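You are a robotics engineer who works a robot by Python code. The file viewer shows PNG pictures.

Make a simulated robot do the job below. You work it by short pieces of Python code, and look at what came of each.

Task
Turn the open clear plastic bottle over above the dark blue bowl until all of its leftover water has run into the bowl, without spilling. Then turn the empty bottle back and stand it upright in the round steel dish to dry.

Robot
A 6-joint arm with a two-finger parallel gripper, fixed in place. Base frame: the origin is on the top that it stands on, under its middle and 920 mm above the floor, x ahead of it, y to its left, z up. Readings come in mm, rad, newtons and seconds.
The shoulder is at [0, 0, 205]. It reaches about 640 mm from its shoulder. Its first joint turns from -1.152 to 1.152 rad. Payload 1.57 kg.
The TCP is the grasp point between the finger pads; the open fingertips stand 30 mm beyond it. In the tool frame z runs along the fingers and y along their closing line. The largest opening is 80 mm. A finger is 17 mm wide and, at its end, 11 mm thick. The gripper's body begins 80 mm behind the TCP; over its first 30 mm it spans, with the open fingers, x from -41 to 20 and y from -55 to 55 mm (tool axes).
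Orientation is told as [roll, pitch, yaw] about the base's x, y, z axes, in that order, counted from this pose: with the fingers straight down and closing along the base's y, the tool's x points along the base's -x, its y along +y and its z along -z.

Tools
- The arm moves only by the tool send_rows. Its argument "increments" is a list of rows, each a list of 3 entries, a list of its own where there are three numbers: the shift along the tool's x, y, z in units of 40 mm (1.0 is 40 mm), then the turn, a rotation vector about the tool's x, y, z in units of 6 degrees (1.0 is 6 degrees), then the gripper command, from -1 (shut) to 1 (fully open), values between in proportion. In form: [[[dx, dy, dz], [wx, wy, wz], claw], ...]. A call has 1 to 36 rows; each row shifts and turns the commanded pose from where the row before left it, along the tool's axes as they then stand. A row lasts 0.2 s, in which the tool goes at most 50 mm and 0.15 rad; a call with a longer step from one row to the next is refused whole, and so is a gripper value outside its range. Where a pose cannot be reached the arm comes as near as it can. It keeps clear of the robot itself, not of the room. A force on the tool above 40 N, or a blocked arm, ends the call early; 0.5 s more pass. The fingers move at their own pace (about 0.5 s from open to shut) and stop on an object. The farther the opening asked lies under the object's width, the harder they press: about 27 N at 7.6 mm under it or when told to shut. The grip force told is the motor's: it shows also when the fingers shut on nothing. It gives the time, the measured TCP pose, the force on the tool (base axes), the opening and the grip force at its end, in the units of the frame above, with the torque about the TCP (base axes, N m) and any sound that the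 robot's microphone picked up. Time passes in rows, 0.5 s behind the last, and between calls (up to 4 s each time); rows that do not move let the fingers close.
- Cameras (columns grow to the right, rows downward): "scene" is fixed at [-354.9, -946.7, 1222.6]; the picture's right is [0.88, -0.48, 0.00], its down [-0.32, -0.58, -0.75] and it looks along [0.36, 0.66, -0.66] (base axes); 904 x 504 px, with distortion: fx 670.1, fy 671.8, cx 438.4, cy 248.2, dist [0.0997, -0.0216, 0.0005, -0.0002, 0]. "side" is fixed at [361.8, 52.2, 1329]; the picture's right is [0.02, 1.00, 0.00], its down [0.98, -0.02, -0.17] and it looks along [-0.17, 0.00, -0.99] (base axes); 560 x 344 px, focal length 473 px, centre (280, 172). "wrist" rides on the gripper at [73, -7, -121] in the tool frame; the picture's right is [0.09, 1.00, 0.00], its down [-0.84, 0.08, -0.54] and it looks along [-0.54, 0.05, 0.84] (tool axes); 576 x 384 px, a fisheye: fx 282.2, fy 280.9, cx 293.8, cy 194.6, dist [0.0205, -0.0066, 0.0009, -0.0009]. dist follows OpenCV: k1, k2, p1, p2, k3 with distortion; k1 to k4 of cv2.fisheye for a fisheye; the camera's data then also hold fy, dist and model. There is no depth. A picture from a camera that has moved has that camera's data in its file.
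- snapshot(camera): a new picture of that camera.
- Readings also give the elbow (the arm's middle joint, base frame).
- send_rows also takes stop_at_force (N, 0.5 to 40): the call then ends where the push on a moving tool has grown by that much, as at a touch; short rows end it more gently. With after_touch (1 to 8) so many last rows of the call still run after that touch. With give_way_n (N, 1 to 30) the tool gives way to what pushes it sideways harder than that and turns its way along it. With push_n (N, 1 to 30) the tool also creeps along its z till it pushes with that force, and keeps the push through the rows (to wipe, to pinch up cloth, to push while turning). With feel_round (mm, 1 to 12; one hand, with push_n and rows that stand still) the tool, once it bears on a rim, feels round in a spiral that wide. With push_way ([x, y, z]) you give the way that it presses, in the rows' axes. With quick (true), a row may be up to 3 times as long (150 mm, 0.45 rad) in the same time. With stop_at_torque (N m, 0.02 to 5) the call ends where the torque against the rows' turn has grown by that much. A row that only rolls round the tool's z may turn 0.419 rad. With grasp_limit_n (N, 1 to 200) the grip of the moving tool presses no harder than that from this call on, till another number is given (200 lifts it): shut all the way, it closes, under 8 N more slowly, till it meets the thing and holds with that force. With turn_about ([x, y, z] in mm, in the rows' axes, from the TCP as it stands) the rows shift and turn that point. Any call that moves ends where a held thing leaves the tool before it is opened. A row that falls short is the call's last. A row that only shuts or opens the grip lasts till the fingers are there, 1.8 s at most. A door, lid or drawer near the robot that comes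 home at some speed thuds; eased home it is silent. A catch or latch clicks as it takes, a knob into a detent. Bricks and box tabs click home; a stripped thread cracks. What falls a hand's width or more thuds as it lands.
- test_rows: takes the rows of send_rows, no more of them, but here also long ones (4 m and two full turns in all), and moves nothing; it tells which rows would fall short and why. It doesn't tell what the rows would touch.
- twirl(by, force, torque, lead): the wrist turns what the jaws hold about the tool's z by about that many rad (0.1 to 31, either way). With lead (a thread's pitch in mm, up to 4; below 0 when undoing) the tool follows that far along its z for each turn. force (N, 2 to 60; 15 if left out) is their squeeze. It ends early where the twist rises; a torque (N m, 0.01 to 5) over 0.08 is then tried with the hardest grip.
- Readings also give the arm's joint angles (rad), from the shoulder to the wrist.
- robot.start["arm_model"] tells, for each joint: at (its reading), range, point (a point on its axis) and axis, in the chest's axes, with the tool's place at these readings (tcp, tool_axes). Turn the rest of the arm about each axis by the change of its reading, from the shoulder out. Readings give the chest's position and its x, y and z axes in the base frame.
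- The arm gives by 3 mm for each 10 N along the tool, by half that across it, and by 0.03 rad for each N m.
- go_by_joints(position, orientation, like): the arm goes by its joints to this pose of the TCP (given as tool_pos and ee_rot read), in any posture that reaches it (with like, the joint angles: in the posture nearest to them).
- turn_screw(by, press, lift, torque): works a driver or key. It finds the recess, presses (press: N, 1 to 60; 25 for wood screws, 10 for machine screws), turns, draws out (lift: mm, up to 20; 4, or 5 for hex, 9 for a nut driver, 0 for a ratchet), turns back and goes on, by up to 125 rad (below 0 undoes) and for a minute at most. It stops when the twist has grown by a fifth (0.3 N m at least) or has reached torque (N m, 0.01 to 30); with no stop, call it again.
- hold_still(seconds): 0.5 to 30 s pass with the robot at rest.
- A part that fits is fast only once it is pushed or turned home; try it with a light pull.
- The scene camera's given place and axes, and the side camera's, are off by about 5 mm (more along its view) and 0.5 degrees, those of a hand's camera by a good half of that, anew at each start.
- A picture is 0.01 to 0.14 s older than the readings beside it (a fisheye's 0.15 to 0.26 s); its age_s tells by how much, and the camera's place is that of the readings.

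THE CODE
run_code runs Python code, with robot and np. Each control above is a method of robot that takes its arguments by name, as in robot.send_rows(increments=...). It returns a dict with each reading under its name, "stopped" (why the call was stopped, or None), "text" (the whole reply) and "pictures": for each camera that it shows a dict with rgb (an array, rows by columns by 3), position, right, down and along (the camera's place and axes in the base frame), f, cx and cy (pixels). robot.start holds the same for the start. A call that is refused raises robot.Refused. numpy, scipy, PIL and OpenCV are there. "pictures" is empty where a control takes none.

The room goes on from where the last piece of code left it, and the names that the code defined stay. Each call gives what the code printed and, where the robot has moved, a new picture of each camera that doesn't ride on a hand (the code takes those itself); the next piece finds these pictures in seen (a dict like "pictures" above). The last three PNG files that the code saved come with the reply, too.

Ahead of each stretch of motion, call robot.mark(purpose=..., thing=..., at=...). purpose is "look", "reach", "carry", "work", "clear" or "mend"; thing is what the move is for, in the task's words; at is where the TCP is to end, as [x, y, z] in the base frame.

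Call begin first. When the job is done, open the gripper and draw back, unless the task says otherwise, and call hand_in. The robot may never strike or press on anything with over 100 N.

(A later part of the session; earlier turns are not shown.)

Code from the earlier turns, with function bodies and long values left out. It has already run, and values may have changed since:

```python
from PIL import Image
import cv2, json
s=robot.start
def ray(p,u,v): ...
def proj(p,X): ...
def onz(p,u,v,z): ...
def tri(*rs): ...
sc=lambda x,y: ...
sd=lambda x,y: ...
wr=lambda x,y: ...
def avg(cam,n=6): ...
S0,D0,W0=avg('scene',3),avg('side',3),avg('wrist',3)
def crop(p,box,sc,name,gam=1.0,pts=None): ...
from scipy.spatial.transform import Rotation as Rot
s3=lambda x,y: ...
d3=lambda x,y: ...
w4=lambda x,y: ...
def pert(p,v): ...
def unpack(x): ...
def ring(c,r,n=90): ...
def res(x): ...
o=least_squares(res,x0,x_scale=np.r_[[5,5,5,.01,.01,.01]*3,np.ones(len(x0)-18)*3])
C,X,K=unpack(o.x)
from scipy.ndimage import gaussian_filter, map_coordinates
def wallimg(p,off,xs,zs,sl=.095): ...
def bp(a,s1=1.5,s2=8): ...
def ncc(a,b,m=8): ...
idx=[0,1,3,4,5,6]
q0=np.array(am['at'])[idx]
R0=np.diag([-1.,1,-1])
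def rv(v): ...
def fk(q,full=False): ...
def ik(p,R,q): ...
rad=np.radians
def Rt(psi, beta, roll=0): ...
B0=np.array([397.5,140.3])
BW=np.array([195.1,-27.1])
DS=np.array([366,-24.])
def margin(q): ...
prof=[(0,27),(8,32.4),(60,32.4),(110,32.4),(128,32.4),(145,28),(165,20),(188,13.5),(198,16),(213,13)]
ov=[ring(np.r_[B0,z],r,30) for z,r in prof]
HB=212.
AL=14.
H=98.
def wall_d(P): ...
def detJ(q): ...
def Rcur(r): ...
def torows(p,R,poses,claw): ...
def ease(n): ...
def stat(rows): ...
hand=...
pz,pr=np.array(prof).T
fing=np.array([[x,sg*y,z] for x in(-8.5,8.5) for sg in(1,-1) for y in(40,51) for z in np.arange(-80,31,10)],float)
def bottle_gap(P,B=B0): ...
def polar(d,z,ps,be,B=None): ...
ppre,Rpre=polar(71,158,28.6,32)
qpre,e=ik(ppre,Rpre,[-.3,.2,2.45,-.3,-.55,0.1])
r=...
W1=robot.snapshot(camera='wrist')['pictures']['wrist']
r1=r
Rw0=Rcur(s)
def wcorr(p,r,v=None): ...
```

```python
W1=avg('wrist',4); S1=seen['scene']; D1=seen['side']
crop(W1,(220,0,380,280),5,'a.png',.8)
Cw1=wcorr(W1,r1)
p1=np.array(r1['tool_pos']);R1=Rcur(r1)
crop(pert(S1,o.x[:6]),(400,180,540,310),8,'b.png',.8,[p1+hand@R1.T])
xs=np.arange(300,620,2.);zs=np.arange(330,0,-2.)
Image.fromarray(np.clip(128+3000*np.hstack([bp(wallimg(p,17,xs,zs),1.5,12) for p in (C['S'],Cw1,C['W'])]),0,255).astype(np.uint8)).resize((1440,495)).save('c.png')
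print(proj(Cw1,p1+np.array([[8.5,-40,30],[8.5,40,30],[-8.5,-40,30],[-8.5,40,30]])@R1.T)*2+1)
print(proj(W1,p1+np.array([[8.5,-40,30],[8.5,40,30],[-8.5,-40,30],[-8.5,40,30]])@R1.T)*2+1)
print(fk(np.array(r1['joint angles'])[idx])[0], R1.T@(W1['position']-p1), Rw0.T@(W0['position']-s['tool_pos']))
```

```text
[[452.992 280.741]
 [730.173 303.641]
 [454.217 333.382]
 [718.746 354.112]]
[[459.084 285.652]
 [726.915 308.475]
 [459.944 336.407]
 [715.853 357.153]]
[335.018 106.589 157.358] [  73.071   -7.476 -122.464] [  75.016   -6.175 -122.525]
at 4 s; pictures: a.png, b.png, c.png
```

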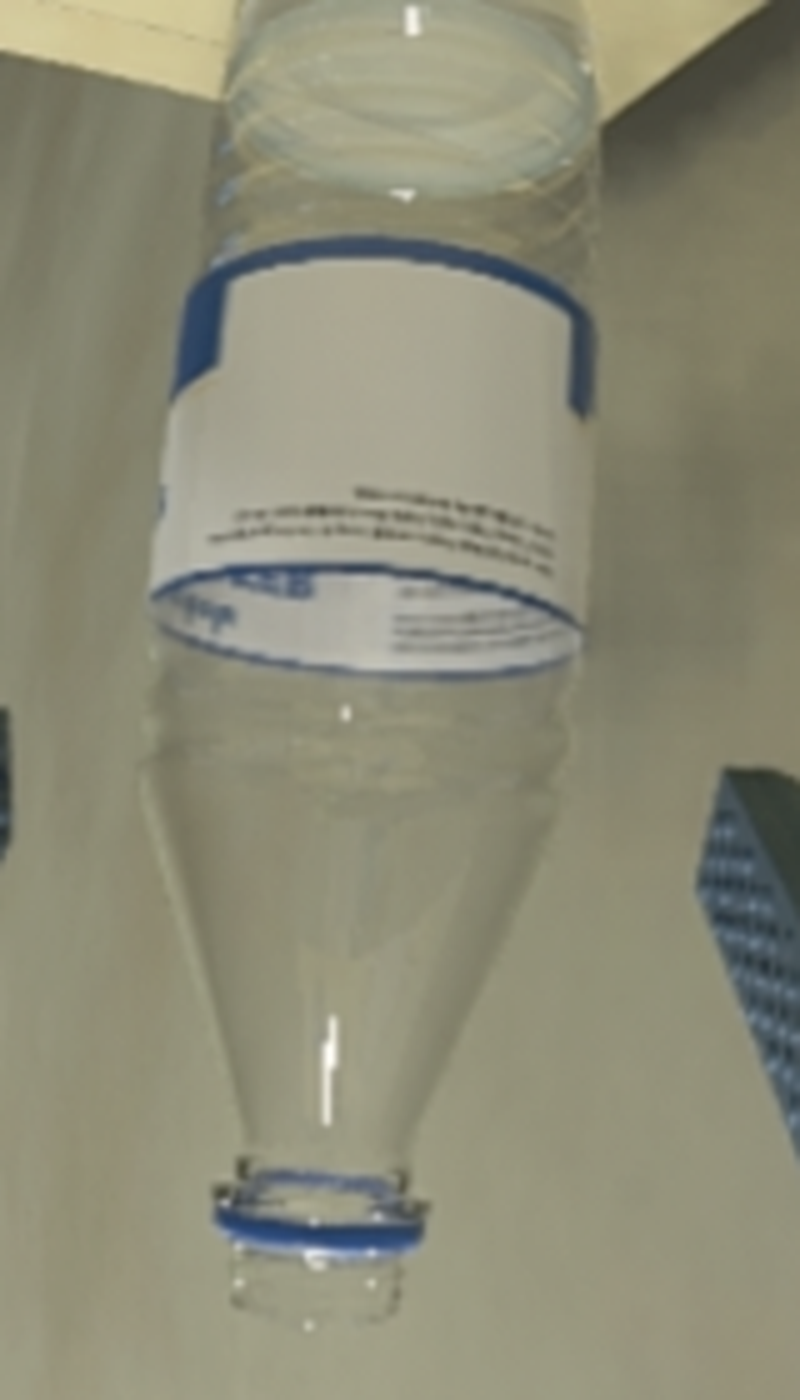

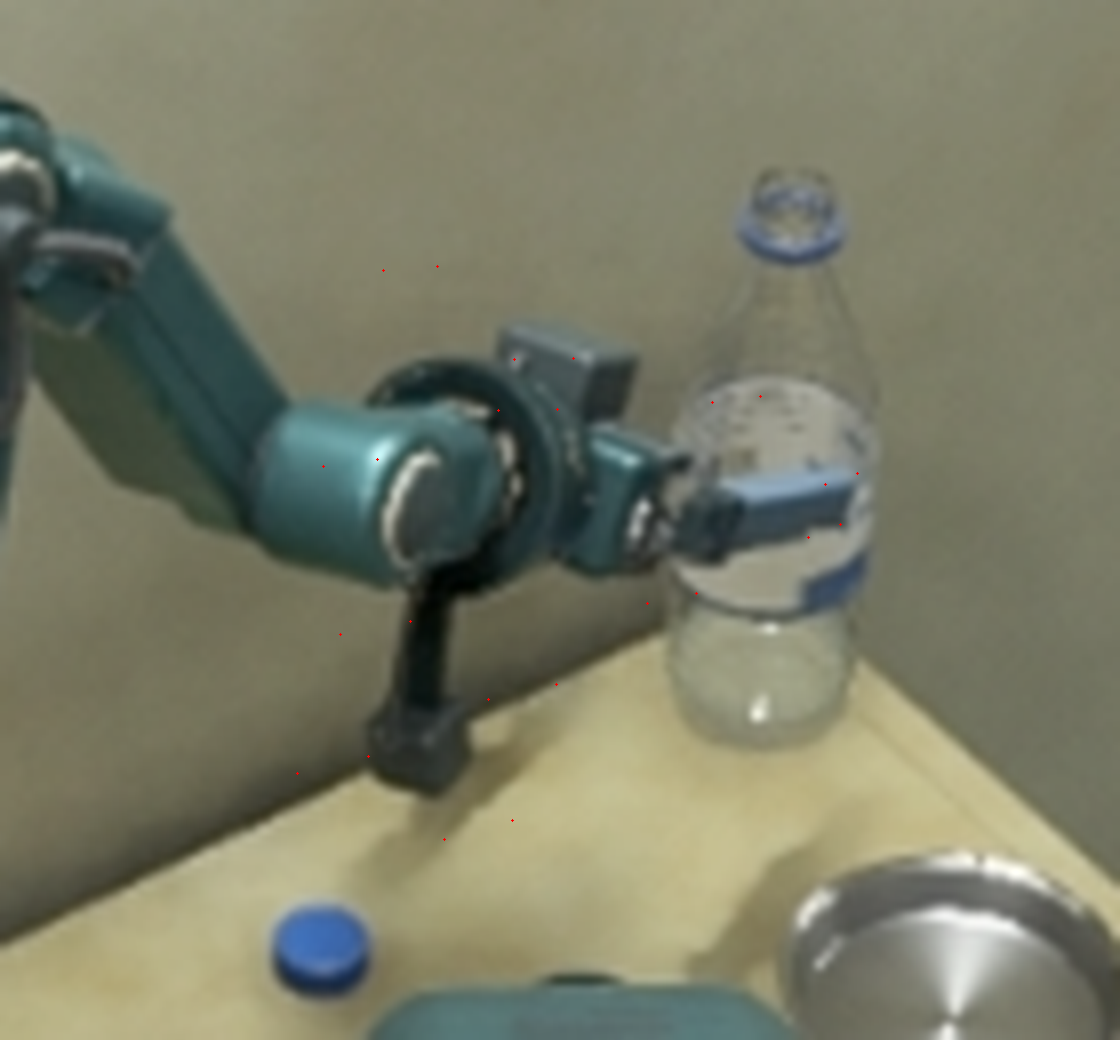

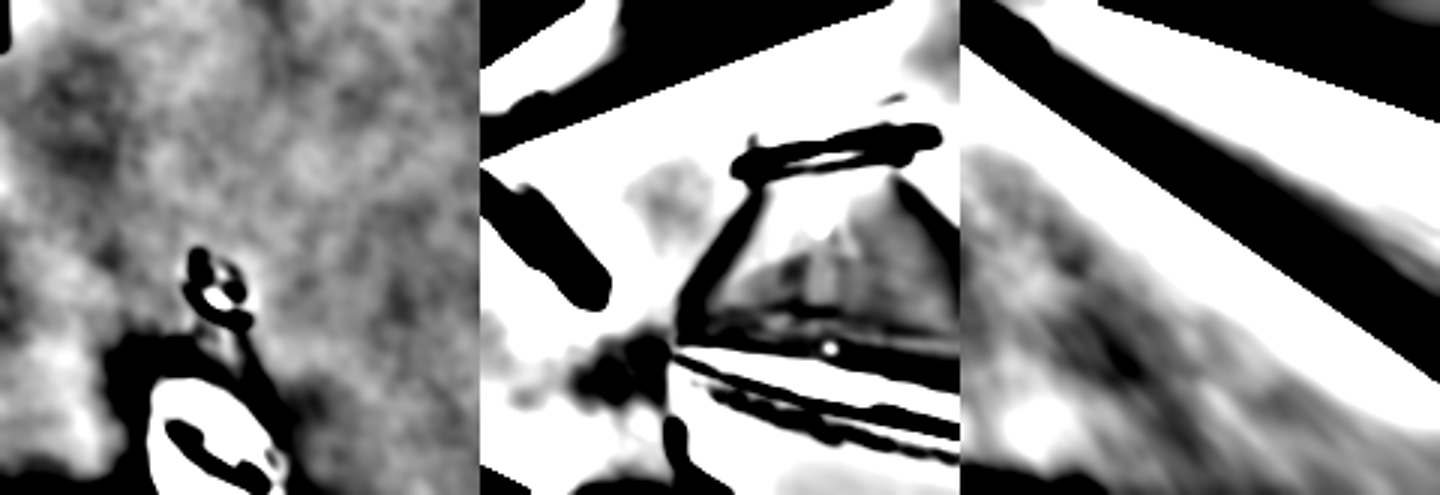

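```python
def chroma(p): a=p['rgb'].astype(float)+3; return np.log(a[...,0]/a[...,1])
def wimg(p,g,mask,off,xs,zs,sl=.108):
    Xg,Zg=np.meshgrid(xs,zs); Yg=185.1+(Xg-400)*sl+off
    uv=proj(p,np.stack([Xg.ravel(),Yg.ravel(),Zg.ravel()],1))
    f=lambda a:map_coordinates(a,[uv[:,1],uv[:,0]],order=1).reshape(Xg.shape)
    return f(g),f(mask.astype(float))>.99
def mk(shape,polys):
    m=np.ones(shape,np.uint8)
    for q in polys: cv2.fillPoly(m,[np.array(q,np.int32)],0)
    return m
grip=[[(70,384),(72,290),(205,135),(228,135),(228,175),(180,285),(398,295),(353,178),(358,147),(385,147),(490,285),(500,384)]]
yy,xx=np.mgrid[:384,:576]; disc=np.hypot(xx-294,yy-195)<305
m1=mk((384,576),grip+[[(150,0),(385,0),(346,35),(342,150),(310,272),(258,272),(243,150),(170,290),(0,290),(0,0)]])*disc
m0=mk((384,576),grip+[[(0,0),(345,0),(333,300),(0,300)]])*disc
mS=mk((504,904),[[(350,100),(462,100),(462,235),(405,235),(405,285),(478,250),(478,195),(517,195),(517,260),(570,300),(540,504),(280,504),(290,335),(350,310)]])
def mncc(a,b,m,s1,s2):
    mf=m.astype(float); f=lambda a:gaussian_filter(a*mf,s1)/(gaussian_filter(mf,s1)+1e-6)-gaussian_filter(a*mf,s2)/(gaussian_filter(mf,s2)+1e-6)
    return np.corrcoef(f(a)[m],f(b)[m])[0,1]
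xs=np.arange(220,520,2.5);zs=np.arange(-40,280,2.5)
for off in range(-10,50,4):
    a,ma=wimg(Cw1,chroma(W1),m1,off,xs,zs); b,mb=wimg(C['W'],chroma(W0),m0,off,xs,zs); c,mc=wimg(C['S'],chroma(S0),mS,off,xs,zs)
    print(off,round(mncc(a,b,ma&mb,2,12),3),round(mncc(a,c,ma&mc,2,12),3),round(mncc(b,c,mb&mc,2,12),3))
```

```text
-10 -0.164 0.311 -0.373
-6 -0.19 0.355 -0.501
-2 -0.349 0.456 -0.018
2 -0.244 0.54 0.047
6 0.302 0.645 0.215
10 0.489 0.716 0.485
14 0.707 0.735 0.711
18 0.553 0.655 0.769
22 0.176 0.523 0.521
26 0.057 0.36 0.297
30 0.044 0.274 0.168
34 0.014 0.232 -0.007
38 0.026 0.184 -0.119
42 0.126 0.163 -0.238
46 0.205 0.135 -0.33
at 4 s; pictures: none, as the robot has not moved
```

```python
PS=17.; DG=2.
def check(poses,q):
    out=[]
    for p,R in poses:
        q,e=ik(p,R,q); out.append(q)
        assert e<1e-3,(p,e)
    return np.array(out)
poses=[polar(71+(DG-71)*t,158+(H-158)*t,28.6+(PS-28.6)*t,32+(AL-32)*t) for t in ease(12)]
Q=check(poses,qpre); print(Q.round(2))
for (p,R),q in zip(poses,Q):
    Ps,As=fk(q,True)[2:]
    print('wall',round(wall_d(p+hand@R.T).min()+14.5+2.5),'fore',round(wall_d(Ps[4]+As[4]*70)[0]+14.5),'bottle',round(bottle_gap(p+fing@R.T)-2.5),'low',round((p+hand@R.T)[:,2].min()))
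rows=torows(ppre,Rpre,poses,0.875); stat(rows)
t=robot.test_rows(increments=rows)['text']; print(t)
if 'every row' in t and min(margin(q).min() for q in Q)>0.02:
    robot.mark(purpose='reach',thing='clear plastic bottle',at=poses[-1][0].tolist())
    r=robot.send_rows(increments=rows); cmd=poses[-1]; print(r['text'],cmd[0])
    W2=robot.snapshot(camera='wrist')['pictures']['wrist']; r2=r
    crop(wcorr(W2,r),(0,0,576,384),2,'a.png',.8,ov)
```

```text
[[-0.34  0.14  2.53 -0.25 -0.56  0.13]
 [-0.36  0.18  2.52 -0.19 -0.6   0.09]
 [-0.39  0.23  2.52 -0.11 -0.67  0.05]
 [-0.42  0.3   2.5  -0.03 -0.75  0.01]
 [-0.45  0.38  2.48  0.03 -0.85 -0.01]
 [-0.48  0.47  2.45  0.09 -0.95 -0.02]
 [-0.51  0.56  2.42  0.15 -1.05 -0.03]
 [-0.53  0.65  2.37  0.19 -1.12 -0.02]
 [-0.55  0.72  2.33  0.22 -1.18 -0.02]
 [-0.56  0.77  2.29  0.25 -1.22 -0.02]
 [-0.56  0.81  2.26  0.27 -1.25 -0.02]
 [-0.57  0.82  2.25  0.27 -1.26 -0.02]]
wall 29 fore 91 bottle 27 low 128
wall 27 fore 87 bottle 23 low 123
wall 24 fore 81 bottle 19 low 114
wall 21 fore 74 bottle 13 low 104
wall 17 fore 66 bottle 8 low 92
wall 14 fore 58 bottle 5 low 79
wall 11 fore 51 bottle 5 low 66
wall 9 fore 44 bottle 5 low 54
wall 7 fore 38 bottle 5 low 44
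wall 6 fore 33 bottle 5 low 36
wall 6 fore 30 bottle 5 low 30
wall 6 fore 29 bottle 5 low 28
12 rows; max mm 11.4 max rad 0.046
every row is in reach
clock: 6.6
tool_pos: [396.1, 138.6, 98.0]
ee_rot: [0.002, -1.323, 0.294]
force: [0.0, -0.3, -0.7]
moment: [-0.03, 0.01, 0.01]
opening: 75.1
grasp_force: 0.0
joint angles: [-0.564, 0.822, 0.0, 2.246, 0.276, -1.253, -0.019]
elbow: [149.5, 94.5, 340.9]
joints allow a turn about the tool's z of: [2.967, -2.967]
chest position: [0.2, -0.5, 204.8]
chest axes: [[1.0, 0.0, 0.0], [0.0, 1.0, 0.0], [0.0, 0.0, 1.0]] [395.587 139.715  98.   ]
at 7 s; pictures: scene, side, a.png
```

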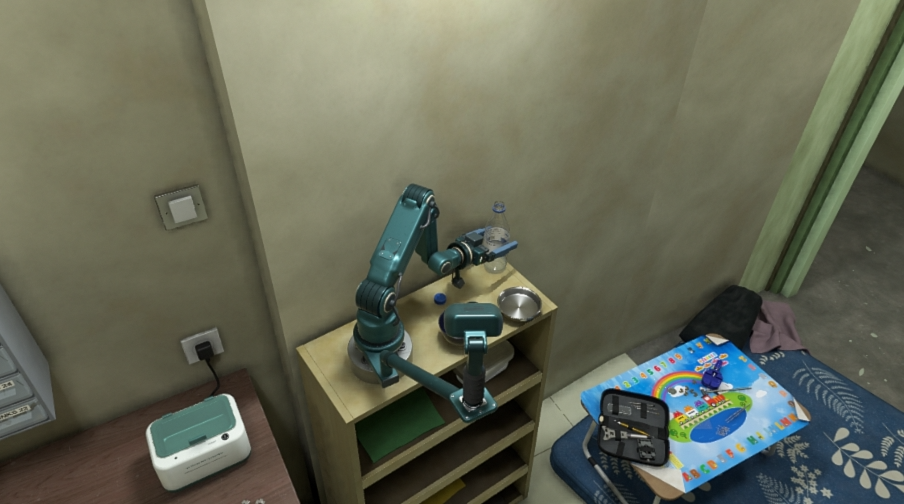

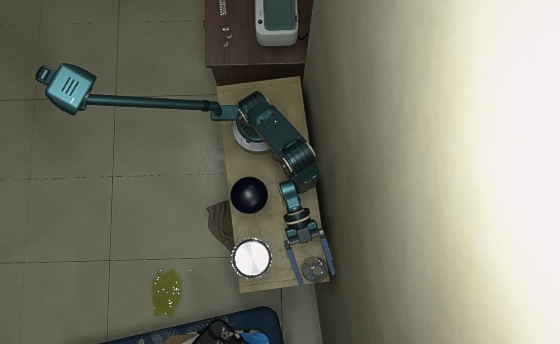

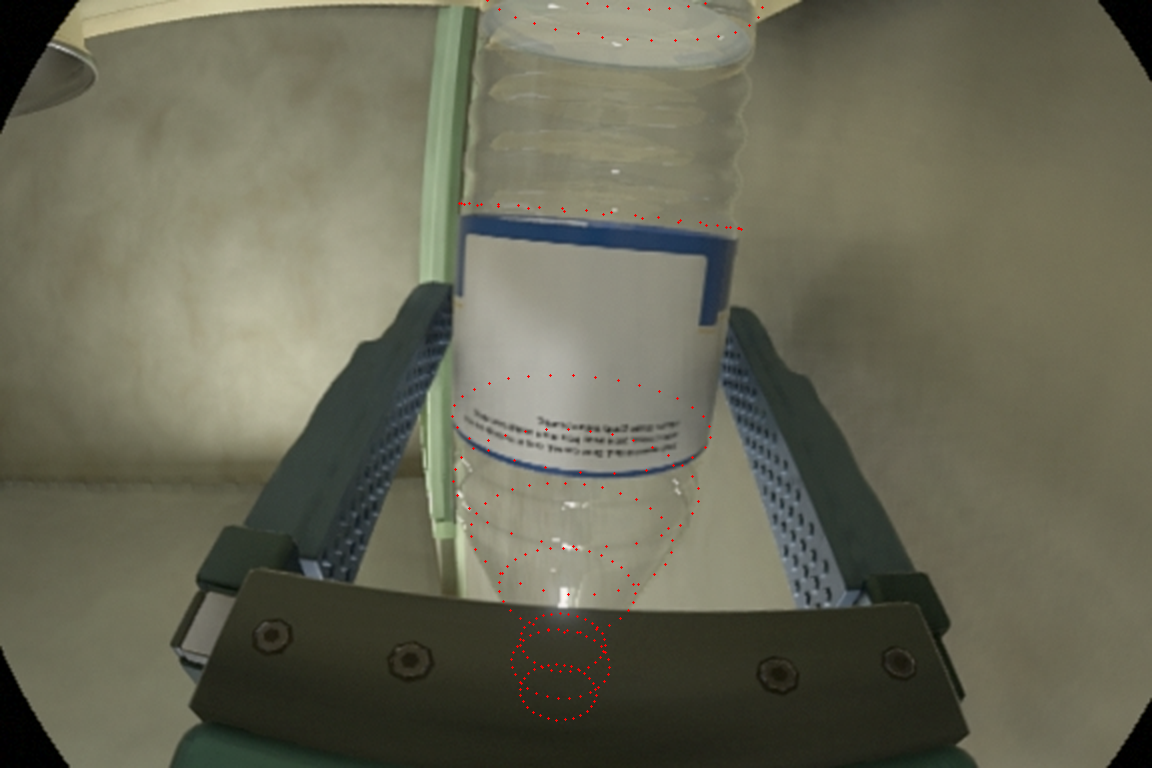

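```python
r=robot.send_rows(increments=[[[0,0,0],[0,0,0],-1]]*2,grasp_limit_n=14); print(r['text']); rg=r
Wg=robot.snapshot(camera='wrist')['pictures']['wrist']
crop(wcorr(Wg,r),(0,0,576,384),2,'a.png',.8)
pg,Rg=cmd
ut=Rg.T@[0,0,1.]; bt=Rg.T@(np.r_[B0,0]-pg); mt=bt+ut*HB
bpts=(np.vstack([ring(np.r_[B0,z],np.interp(z,pz,pr),24) for z in np.r_[0,4,np.arange(8,213,8),212]])-pg)@Rg
hfull=np.array([[x,sg*y,z] for x in(-8.5,8.5) for sg in(1,-1) for y in(32,47) for z in np.arange(-80,31,10)]+[[x,y,z] for x in(-41,-10,20) for y in(-55,0,55) for z in(-80,-115,-150)]+[[x,y,z] for x in(55,98) for y in(-32,18) for z in(-105,-150)],float)
def cyl(P,c,rr,hh):
    a=np.linalg.norm(P[:,:2]-c,axis=1)-rr; b=P[:,2]-hh
    return (np.hypot(np.maximum(a,0),np.maximum(b,0))+np.minimum(np.maximum(a,b),0)).min()
def report(poses,q,step=1):
    Q=check(poses,q)
    for i,((p,R),q) in enumerate(zip(poses,Q)):
        if i%step and i!=len(poses)-1: continue
        A=np.vstack([p+bpts@R.T,p+hfull@R.T]); Ps,As=fk(q,True)[2:]
        print(i,'tcp',p.round(),'mouth',(p+R@mt).round(),'tilt',round(np.degrees(np.arccos(np.clip((R@ut)[2],-1,1)))),'bowl',round(cyl(A,BW,52,48)),'dish',round(cyl(A,DS,56,26)),'low',round(A[:,2].min()),'wall',round(wall_d(A).min()+14.5),q.round(2),margin(q).min().round(2))
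    return Q
from scipy.interpolate import PchipInterpolator as PC, CubicSpline
def bymouth(m,ps,be,ro): R=Rt(ps,be,-ro); return np.array(m)-R@mt,R
pk=PC([75,90,100,110,130,172],np.array([[18,134,75,10],[14,104,76,8],[13,88,77,7],[12,81,77.5,6],[9,78,78.5,4],[1,76,80,0]]))
def pour(ro):
    dx,z,ps,be=pk(ro); return bymouth([BW[0]+dx,BW[1],z],ps,be,ro)
pe,Re=pour(75); print(pe)
ck=PC([0,.17,.55,1],np.array([[*pg,17,14,0],[393,131,134,19.5,14,0],[368,58,150,46,13,22],[*pe,75,10,75]]))
tt=np.arange(1,27)/26; e=0.5*tt+0.5*ease(26); e=PC([0,.12,.5,.85,1],[0,.06,.5,.92,1])(tt)
carry=[(v[:3],Rt(v[3],v[4],-v[5])) for v in ck(e)]
qg=np.array(r['joint angles'])[idx]
Q=report(carry,qg); rows=torows(pg,Rg,carry,-1); stat(rows)
Q2=report([pour(a) for a in(80,85,90,95,100,105,110,120,135,150,165,172)],Q[-1])
print(robot.test_rows(increments=rows+torows(pe,Re,[pour(a) for a in(85,95,105,120,135,150,160,166,172)],-1))['text'])
```

```text
clock: 7.8
tool_pos: [396.1, 138.8, 97.9]
ee_rot: [0.006, -1.325, 0.291]
force: [0.3, -0.1, 0.5]
mean force: [0.17, -0.09, 0.07]
moment: [0.04, 0.03, 0.03]
opening: 61.5
grasp_force: 12.2
joint angles: [-0.565, 0.824, 0.0, 2.244, 0.276, -1.253, -0.019]
elbow: [155.4, 97.1, 340.4]
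joints allow a turn about the tool's z of: [2.967, -2.967]
chest position: [0.2, -0.5, 204.8]
chest axes: [[1.0, 0.0, 0.0], [0.0, 1.0, 0.0], [0.0, 0.0, 1.0]]
[321.998 -35.309 101.231]
0 tcp [396. 140. 102.] mouth [397. 140. 216.] tilt 0 bowl 47 dish 70 low 4 wall 7 [-0.56  0.8   2.25  0.27 -1.24 -0.02] 0.31
1 tcp [395. 139. 107.] mouth [397. 140. 221.] tilt 0 bowl 46 dish 70 low 9 wall 8 [-0.56  0.78  2.26  0.27 -1.23 -0.03] 0.3
2 tcp [395. 138. 113.] mouth [397. 139. 227.] tilt 0 bowl 45 dish 70 low 15 wall 8 [-0.56  0.75  2.27  0.26 -1.21 -0.03] 0.29
3 tcp [395. 137. 120.] mouth [397. 137. 234.] tilt 0 bowl 45 dish 71 low 22 wall 10 [-0.54  0.71  2.29  0.24 -1.19 -0.04] 0.28
4 tcp [394. 135. 127.] mouth [396. 135. 241.] tilt 0 bowl 45 dish 71 low 29 wall 11 [-0.53  0.67  2.31  0.22 -1.17 -0.04] 0.26
5 tcp [393. 132. 133.] mouth [395. 132. 247.] tilt 0 bowl 44 dish 71 low 35 wall 14 [-0.5   0.64  2.33  0.18 -1.16 -0.03] 0.24
6 tcp [392. 128. 137.] mouth [394. 129. 251.] tilt 0 bowl 42 dish 69 low 38 wall 17 [-0.47  0.62  2.36  0.12 -1.16 -0.02] 0.21
7 tcp [390. 121. 140.] mouth [390. 125. 254.] tilt 2 bowl 40 dish 63 low 41 wall 23 [-0.4   0.6   2.4   0.   -1.18 -0.03] 0.17
8 tcp [387. 112. 143.] mouth [385. 120. 257.] tilt 4 bowl 40 dish 54 low 43 wall 30 [-0.3   0.58  2.44 -0.16 -1.2  -0.05] 0.13
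9 tcp [384. 102. 145.] mouth [378. 114. 259.] tilt 7 bowl 38 dish 45 low 45 wall 40 [-0.18  0.56  2.46 -0.36 -1.23 -0.08] 0.1
10 tcp [380.  91. 147.] mouth [369. 108. 260.] tilt 10 bowl 38 dish 36 low 46 wall 50 [-0.03  0.56  2.47 -0.58 -1.24 -0.12] 0.09
11 tcp [376.  79. 149.] mouth [359. 101. 259.] tilt 14 bowl 39 dish 31 low 47 wall 62 [ 0.1   0.57  2.45 -0.8  -1.25 -0.16] 0.11
12 tcp [372.  69. 150.] mouth [348.  93. 258.] tilt 18 bowl 43 dish 28 low 48 wall 73 [ 0.22  0.58  2.42 -0.99 -1.26 -0.19] 0.15
13 tcp [368.  59. 150.] mouth [337.  86. 256.] tilt 21 bowl 53 dish 26 low 49 wall 84 [ 0.32  0.6   2.37 -1.16 -1.27 -0.22] 0.2
14 tcp [364.  48. 149.] mouth [325.  78. 252.] tilt 25 bowl 67 dish 24 low 49 wall 95 [ 0.41  0.63  2.31 -1.32 -1.29 -0.26] 0.26
15 tcp [359.  38. 147.] mouth [312.  69. 246.] tilt 30 bowl 79 dish 23 low 49 wall 107 [ 0.49  0.67  2.24 -1.46 -1.32 -0.3 ] 0.33
16 tcp [355.  27. 143.] mouth [297.  59. 237.] tilt 35 bowl 72 dish 22 low 48 wall 117 [ 0.55  0.72  2.16 -1.59 -1.35 -0.36] 0.41
17 tcp [350.  17. 139.] mouth [282.  48. 225.] tilt 41 bowl 67 dish 21 low 47 wall 126 [ 0.61  0.78  2.07 -1.71 -1.39 -0.43] 0.5
18 tcp [345.   7. 133.] mouth [267.  36. 211.] tilt 46 bowl 65 dish 20 low 46 wall 136 [ 0.66  0.84  1.98 -1.8  -1.44 -0.51] 0.46
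19 tcp [340.  -3. 127.] mouth [254.  23. 197.] tilt 52 bowl 64 dish 19 low 45 wall 147 [ 0.69  0.9   1.89 -1.89 -1.48 -0.58] 0.42
20 tcp [335. -11. 121.] mouth [242.  12. 183.] tilt 57 bowl 60 dish 19 low 45 wall 157 [ 0.72  0.95  1.8  -1.95 -1.52 -0.65] 0.4
21 tcp [332. -18. 116.] mouth [233.   2. 170.] tilt 61 bowl 56 dish 19 low 45 wall 166 [ 0.74  1.    1.73 -2.   -1.55 -0.72] 0.38
22 tcp [329. -23. 112.] mouth [227.  -7. 160.] tilt 65 bowl 51 dish 18 low 44 wall 174 [ 0.76  1.04  1.67 -2.04 -1.58 -0.77] 0.36
23 tcp [326. -28. 108.] mouth [221. -15. 150.] tilt 68 bowl 48 dish 18 low 44 wall 179 [ 0.77  1.07  1.61 -2.07 -1.61 -0.81] 0.35
24 tcp [324. -32. 104.] mouth [216. -22. 141.] tilt 71 bowl 48 dish 18 low 44 wall 183 [ 0.78  1.1   1.56 -2.1  -1.63 -0.85] 0.34
25 tcp [322. -35. 101.] mouth [213. -27. 134.] tilt 73 bowl 46 dish 18 low 44 wall 187 [ 0.79  1.13  1.52 -2.12 -1.65 -0.88] 0.33
26 rows; max mm 12.6 max rad 0.126
0 tcp [323. -33. 100.] mouth [211. -27. 123.] tilt 78 bowl 42 dish 22 low 48 wall 185 [ 0.78  1.14  1.51 -2.11 -1.66 -0.97] 0.34
1 tcp [323. -31. 100.] mouth [210. -27. 113.] tilt 83 bowl 38 dish 22 low 48 wall 184 [ 0.78  1.15  1.5  -2.11 -1.67 -1.06] 0.34
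2 tcp [323. -29. 100.] mouth [209. -27. 104.] tilt 88 bowl 35 dish 24 low 50 wall 182 [ 0.77  1.16  1.5  -2.1  -1.68 -1.15] 0.33
3 tcp [322. -27. 101.] mouth [209. -27.  95.] tilt 93 bowl 31 dish 24 low 50 wall 179 [ 0.76  1.16  1.5  -2.1  -1.69 -1.24] 0.32
4 tcp [321. -25. 104.] mouth [208. -27.  88.] tilt 98 bowl 26 dish 27 low 53 wall 176 [ 0.76  1.15  1.51 -2.1  -1.7  -1.34] 0.31
5 tcp [319. -23. 109.] mouth [208. -27.  84.] tilt 103 bowl 23 dish 33 low 55 wall 173 [ 0.76  1.14  1.53 -2.11 -1.7  -1.43] 0.3
6 tcp [315. -21. 116.] mouth [207. -27.  81.] tilt 108 bowl 20 dish 40 low 59 wall 170 [ 0.76  1.11  1.56 -2.11 -1.71 -1.52] 0.3
7 tcp [306. -17. 132.] mouth [206. -27.  79.] tilt 118 bowl 19 dish 59 low 67 wall 165 [ 0.77  1.04  1.64 -2.12 -1.73 -1.71] 0.28
8 tcp [286. -13. 154.] mouth [203. -27.  78.] tilt 132 bowl 20 dish 85 low 68 wall 157 [ 0.81  0.94  1.77 -2.16 -1.75 -2.  ] 0.25
9 tcp [261.  -9. 172.] mouth [201. -27.  77.] tilt 146 bowl 21 dish 104 low 69 wall 147 [ 0.86  0.85  1.91 -2.22 -1.77 -2.31] 0.23
10 tcp [231.  -6. 183.] mouth [198. -27.  76.] tilt 159 bowl 23 dish 110 low 71 wall 137 [ 0.94  0.77  2.04 -2.3  -1.79 -2.64] 0.18
11 tcp [216.  -5. 186.] mouth [196. -27.  76.] tilt 164 bowl 24 dish 112 low 72 wall 132 [ 0.98  0.75  2.09 -2.35 -1.79 -2.79] 0.14
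every row is in reach
at 8 s; pictures: scene, side, a.png
```

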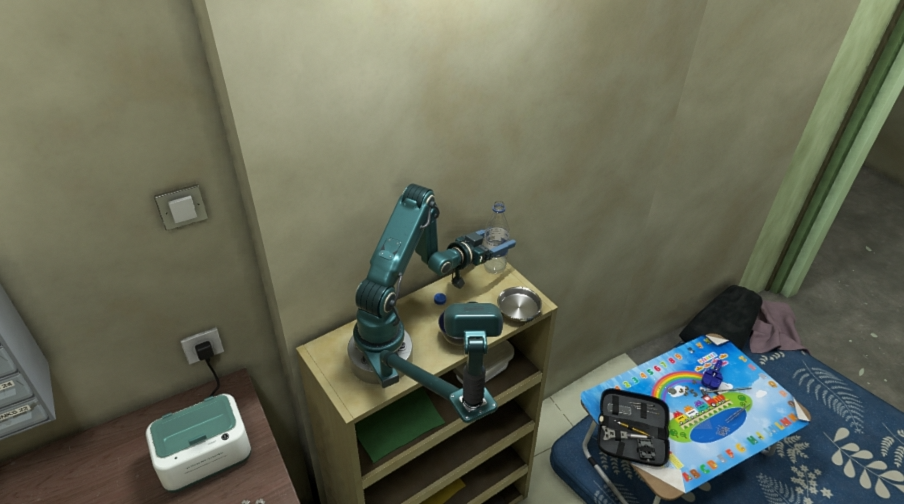

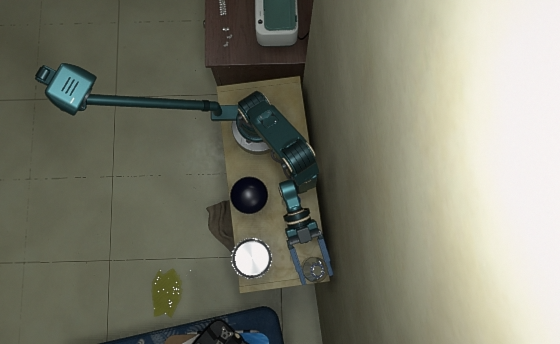

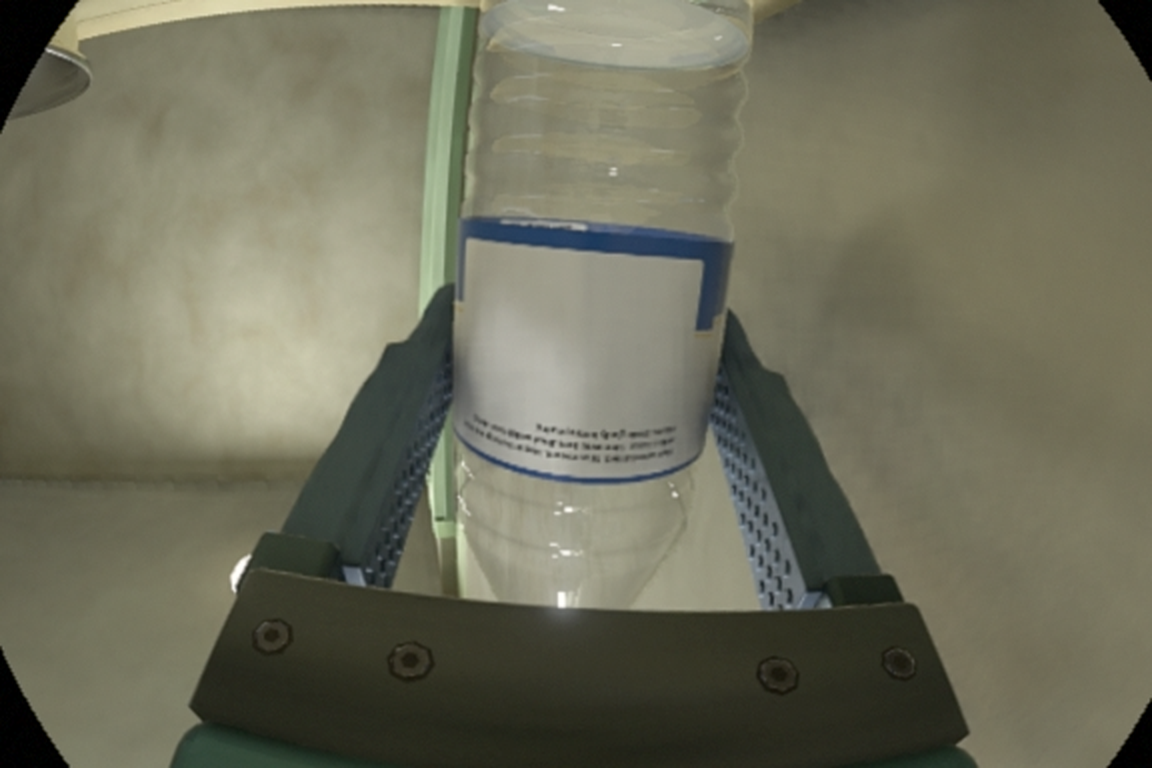

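```python
robot.mark(purpose='carry',thing='clear plastic bottle',at=pe.tolist())
r=robot.send_rows(increments=rows); cmd=carry[-1]; print(r['text'],cmd[0],Rot.from_matrix(Rcur(r)@cmd[1].T).as_rotvec())
def views(r,sb=(400,220,590,380),db=(170,130,330,310),ovl=True):
    p=np.array(r['tool_pos']);R=Rcur(r)
    ovb=[p+((ring(np.r_[B0,z],rr,24)-pg)@Rg)@R.T for z,rr in[(0,27),(62,32),(112,32),(199,16),(212,13)]]+[ring(np.r_[BW,48],51.5,40)] if ovl else None
    a=pert(avg('scene',3),o.x[:6]); b=pert(avg('side',3),o.x[6:12]); c=wcorr(avg('wrist',2),r)
    crop(a,sb,6,'a.png',.8,ovb); crop(b,db,6,'b.png',.7,ovb); crop(c,(0,0,576,384),2,'c.png',.8,ovb)
    return a,b,c
V3=views(r)
```

```text
clock: 13.5
tool_pos: [321.0, -35.8, 103.7]
ee_rot: [-1.388, -0.263, 2.833]
force: [0.3, 0.8, 0.1]
moment: [-0.05, 0.04, 0.03]
opening: 61.4
grasp_force: 11.9
joint angles: [0.785, 1.122, 0.0, 1.525, -2.117, -1.649, -0.878]
elbow: [151.4, -152.8, 281.9]
joints allow a turn about the tool's z of: [3.84, -2.094]
chest position: [0.2, -0.5, 204.8]
chest axes: [[1.0, 0.0, 0.0], [0.0, 1.0, 0.0], [0.0, 0.0, 1.0]] [321.998 -35.309 101.231] [-0.     0.006  0.   ]
at 14 s; pictures: scene, side, a.png, b.png, c.png
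```

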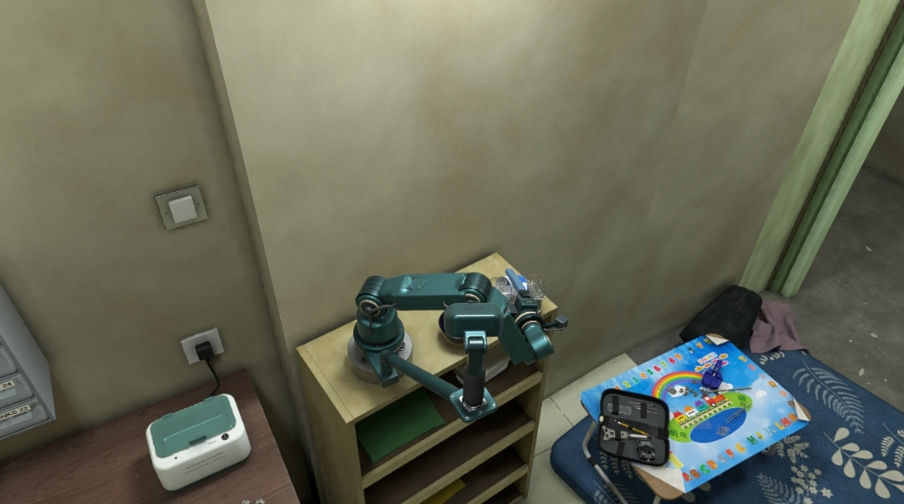

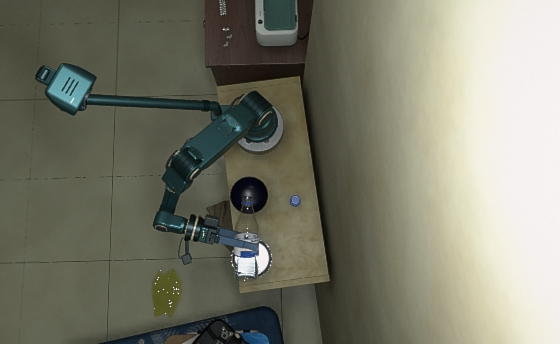

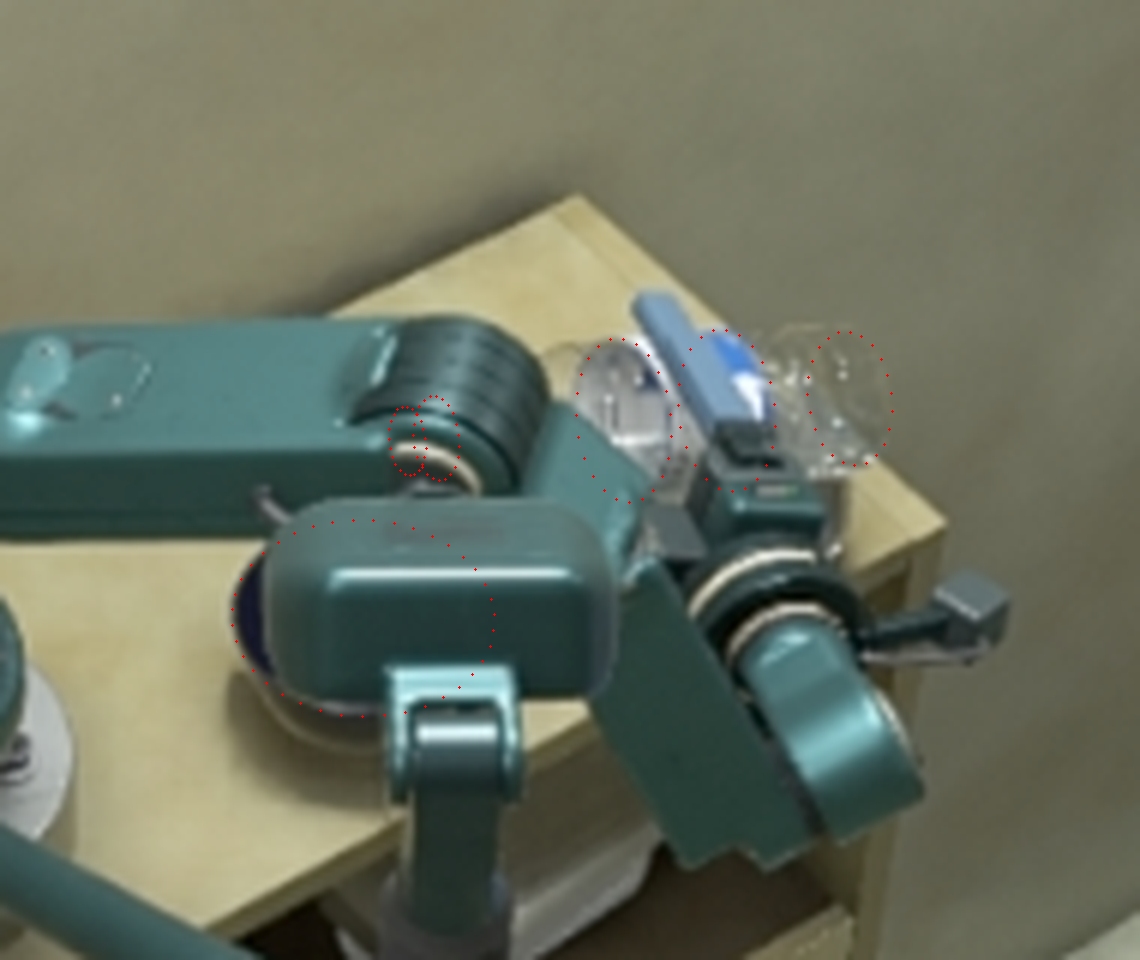

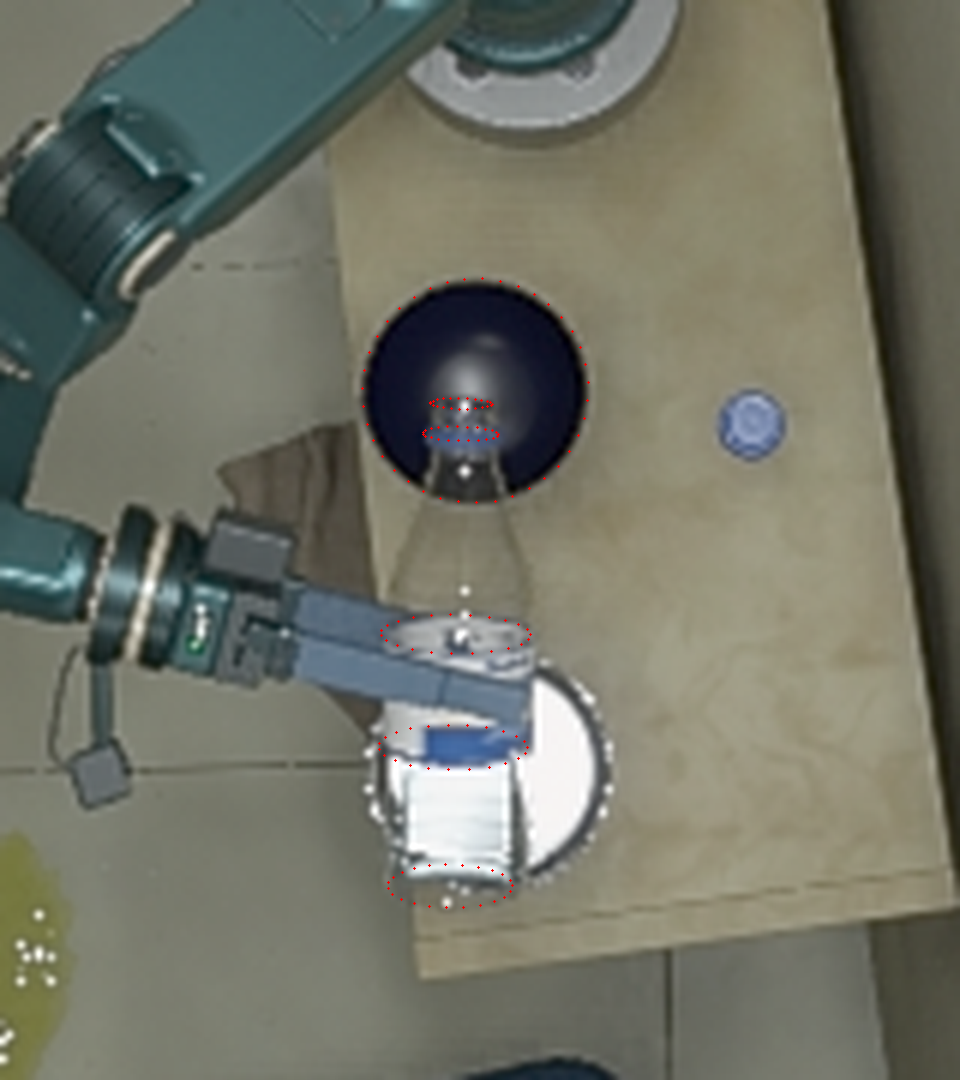

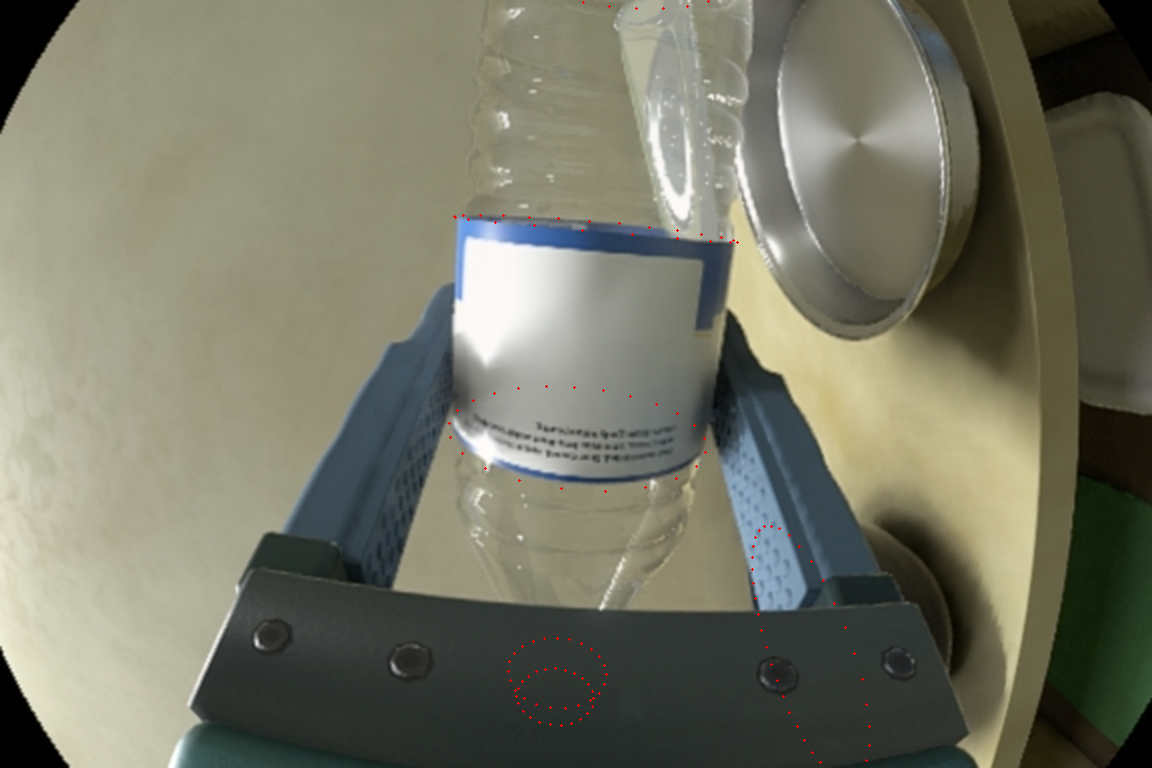

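```python
ang=PC([0,1,6,9,29,34],[75,76.5,89,93,112,122])(np.arange(1,35))
poses=[pour(a) for a in ang]; rows=torows(*cmd,poses,-1); stat(rows)
robot.mark(purpose='work',thing='clear plastic bottle, poured into the dark blue bowl',at=pour(172)[0].tolist())
r=robot.send_rows(increments=rows); cmd=poses[-1]; print(r['text'],cmd[0])
V4=views(r,ovl=False)
```

```text
34 rows; max mm 4.4 max rad 0.051
clock: 21.0
tool_pos: [302.7, -15.2, 133.5]
ee_rot: [-1.477, 0.555, 2.985]
force: [0.3, 0.3, -0.9]
moment: [-0.04, 0.01, -0.01]
opening: 61.0
grasp_force: 11.6
joint angles: [0.777, 1.028, 0.0, 1.663, -2.126, -1.733, -1.747]
elbow: [144.9, -143.7, 303.7]
joints allow a turn about the tool's z of: [4.712, -1.222]
chest position: [0.2, -0.5, 204.8]
chest axes: [[1.0, 0.0, 0.0], [0.0, 1.0, 0.0], [0.0, 0.0, 1.0]] [303.877 -16.677 135.291]
at 22 s; pictures: scene, side, a.png, b.png, c.png
```

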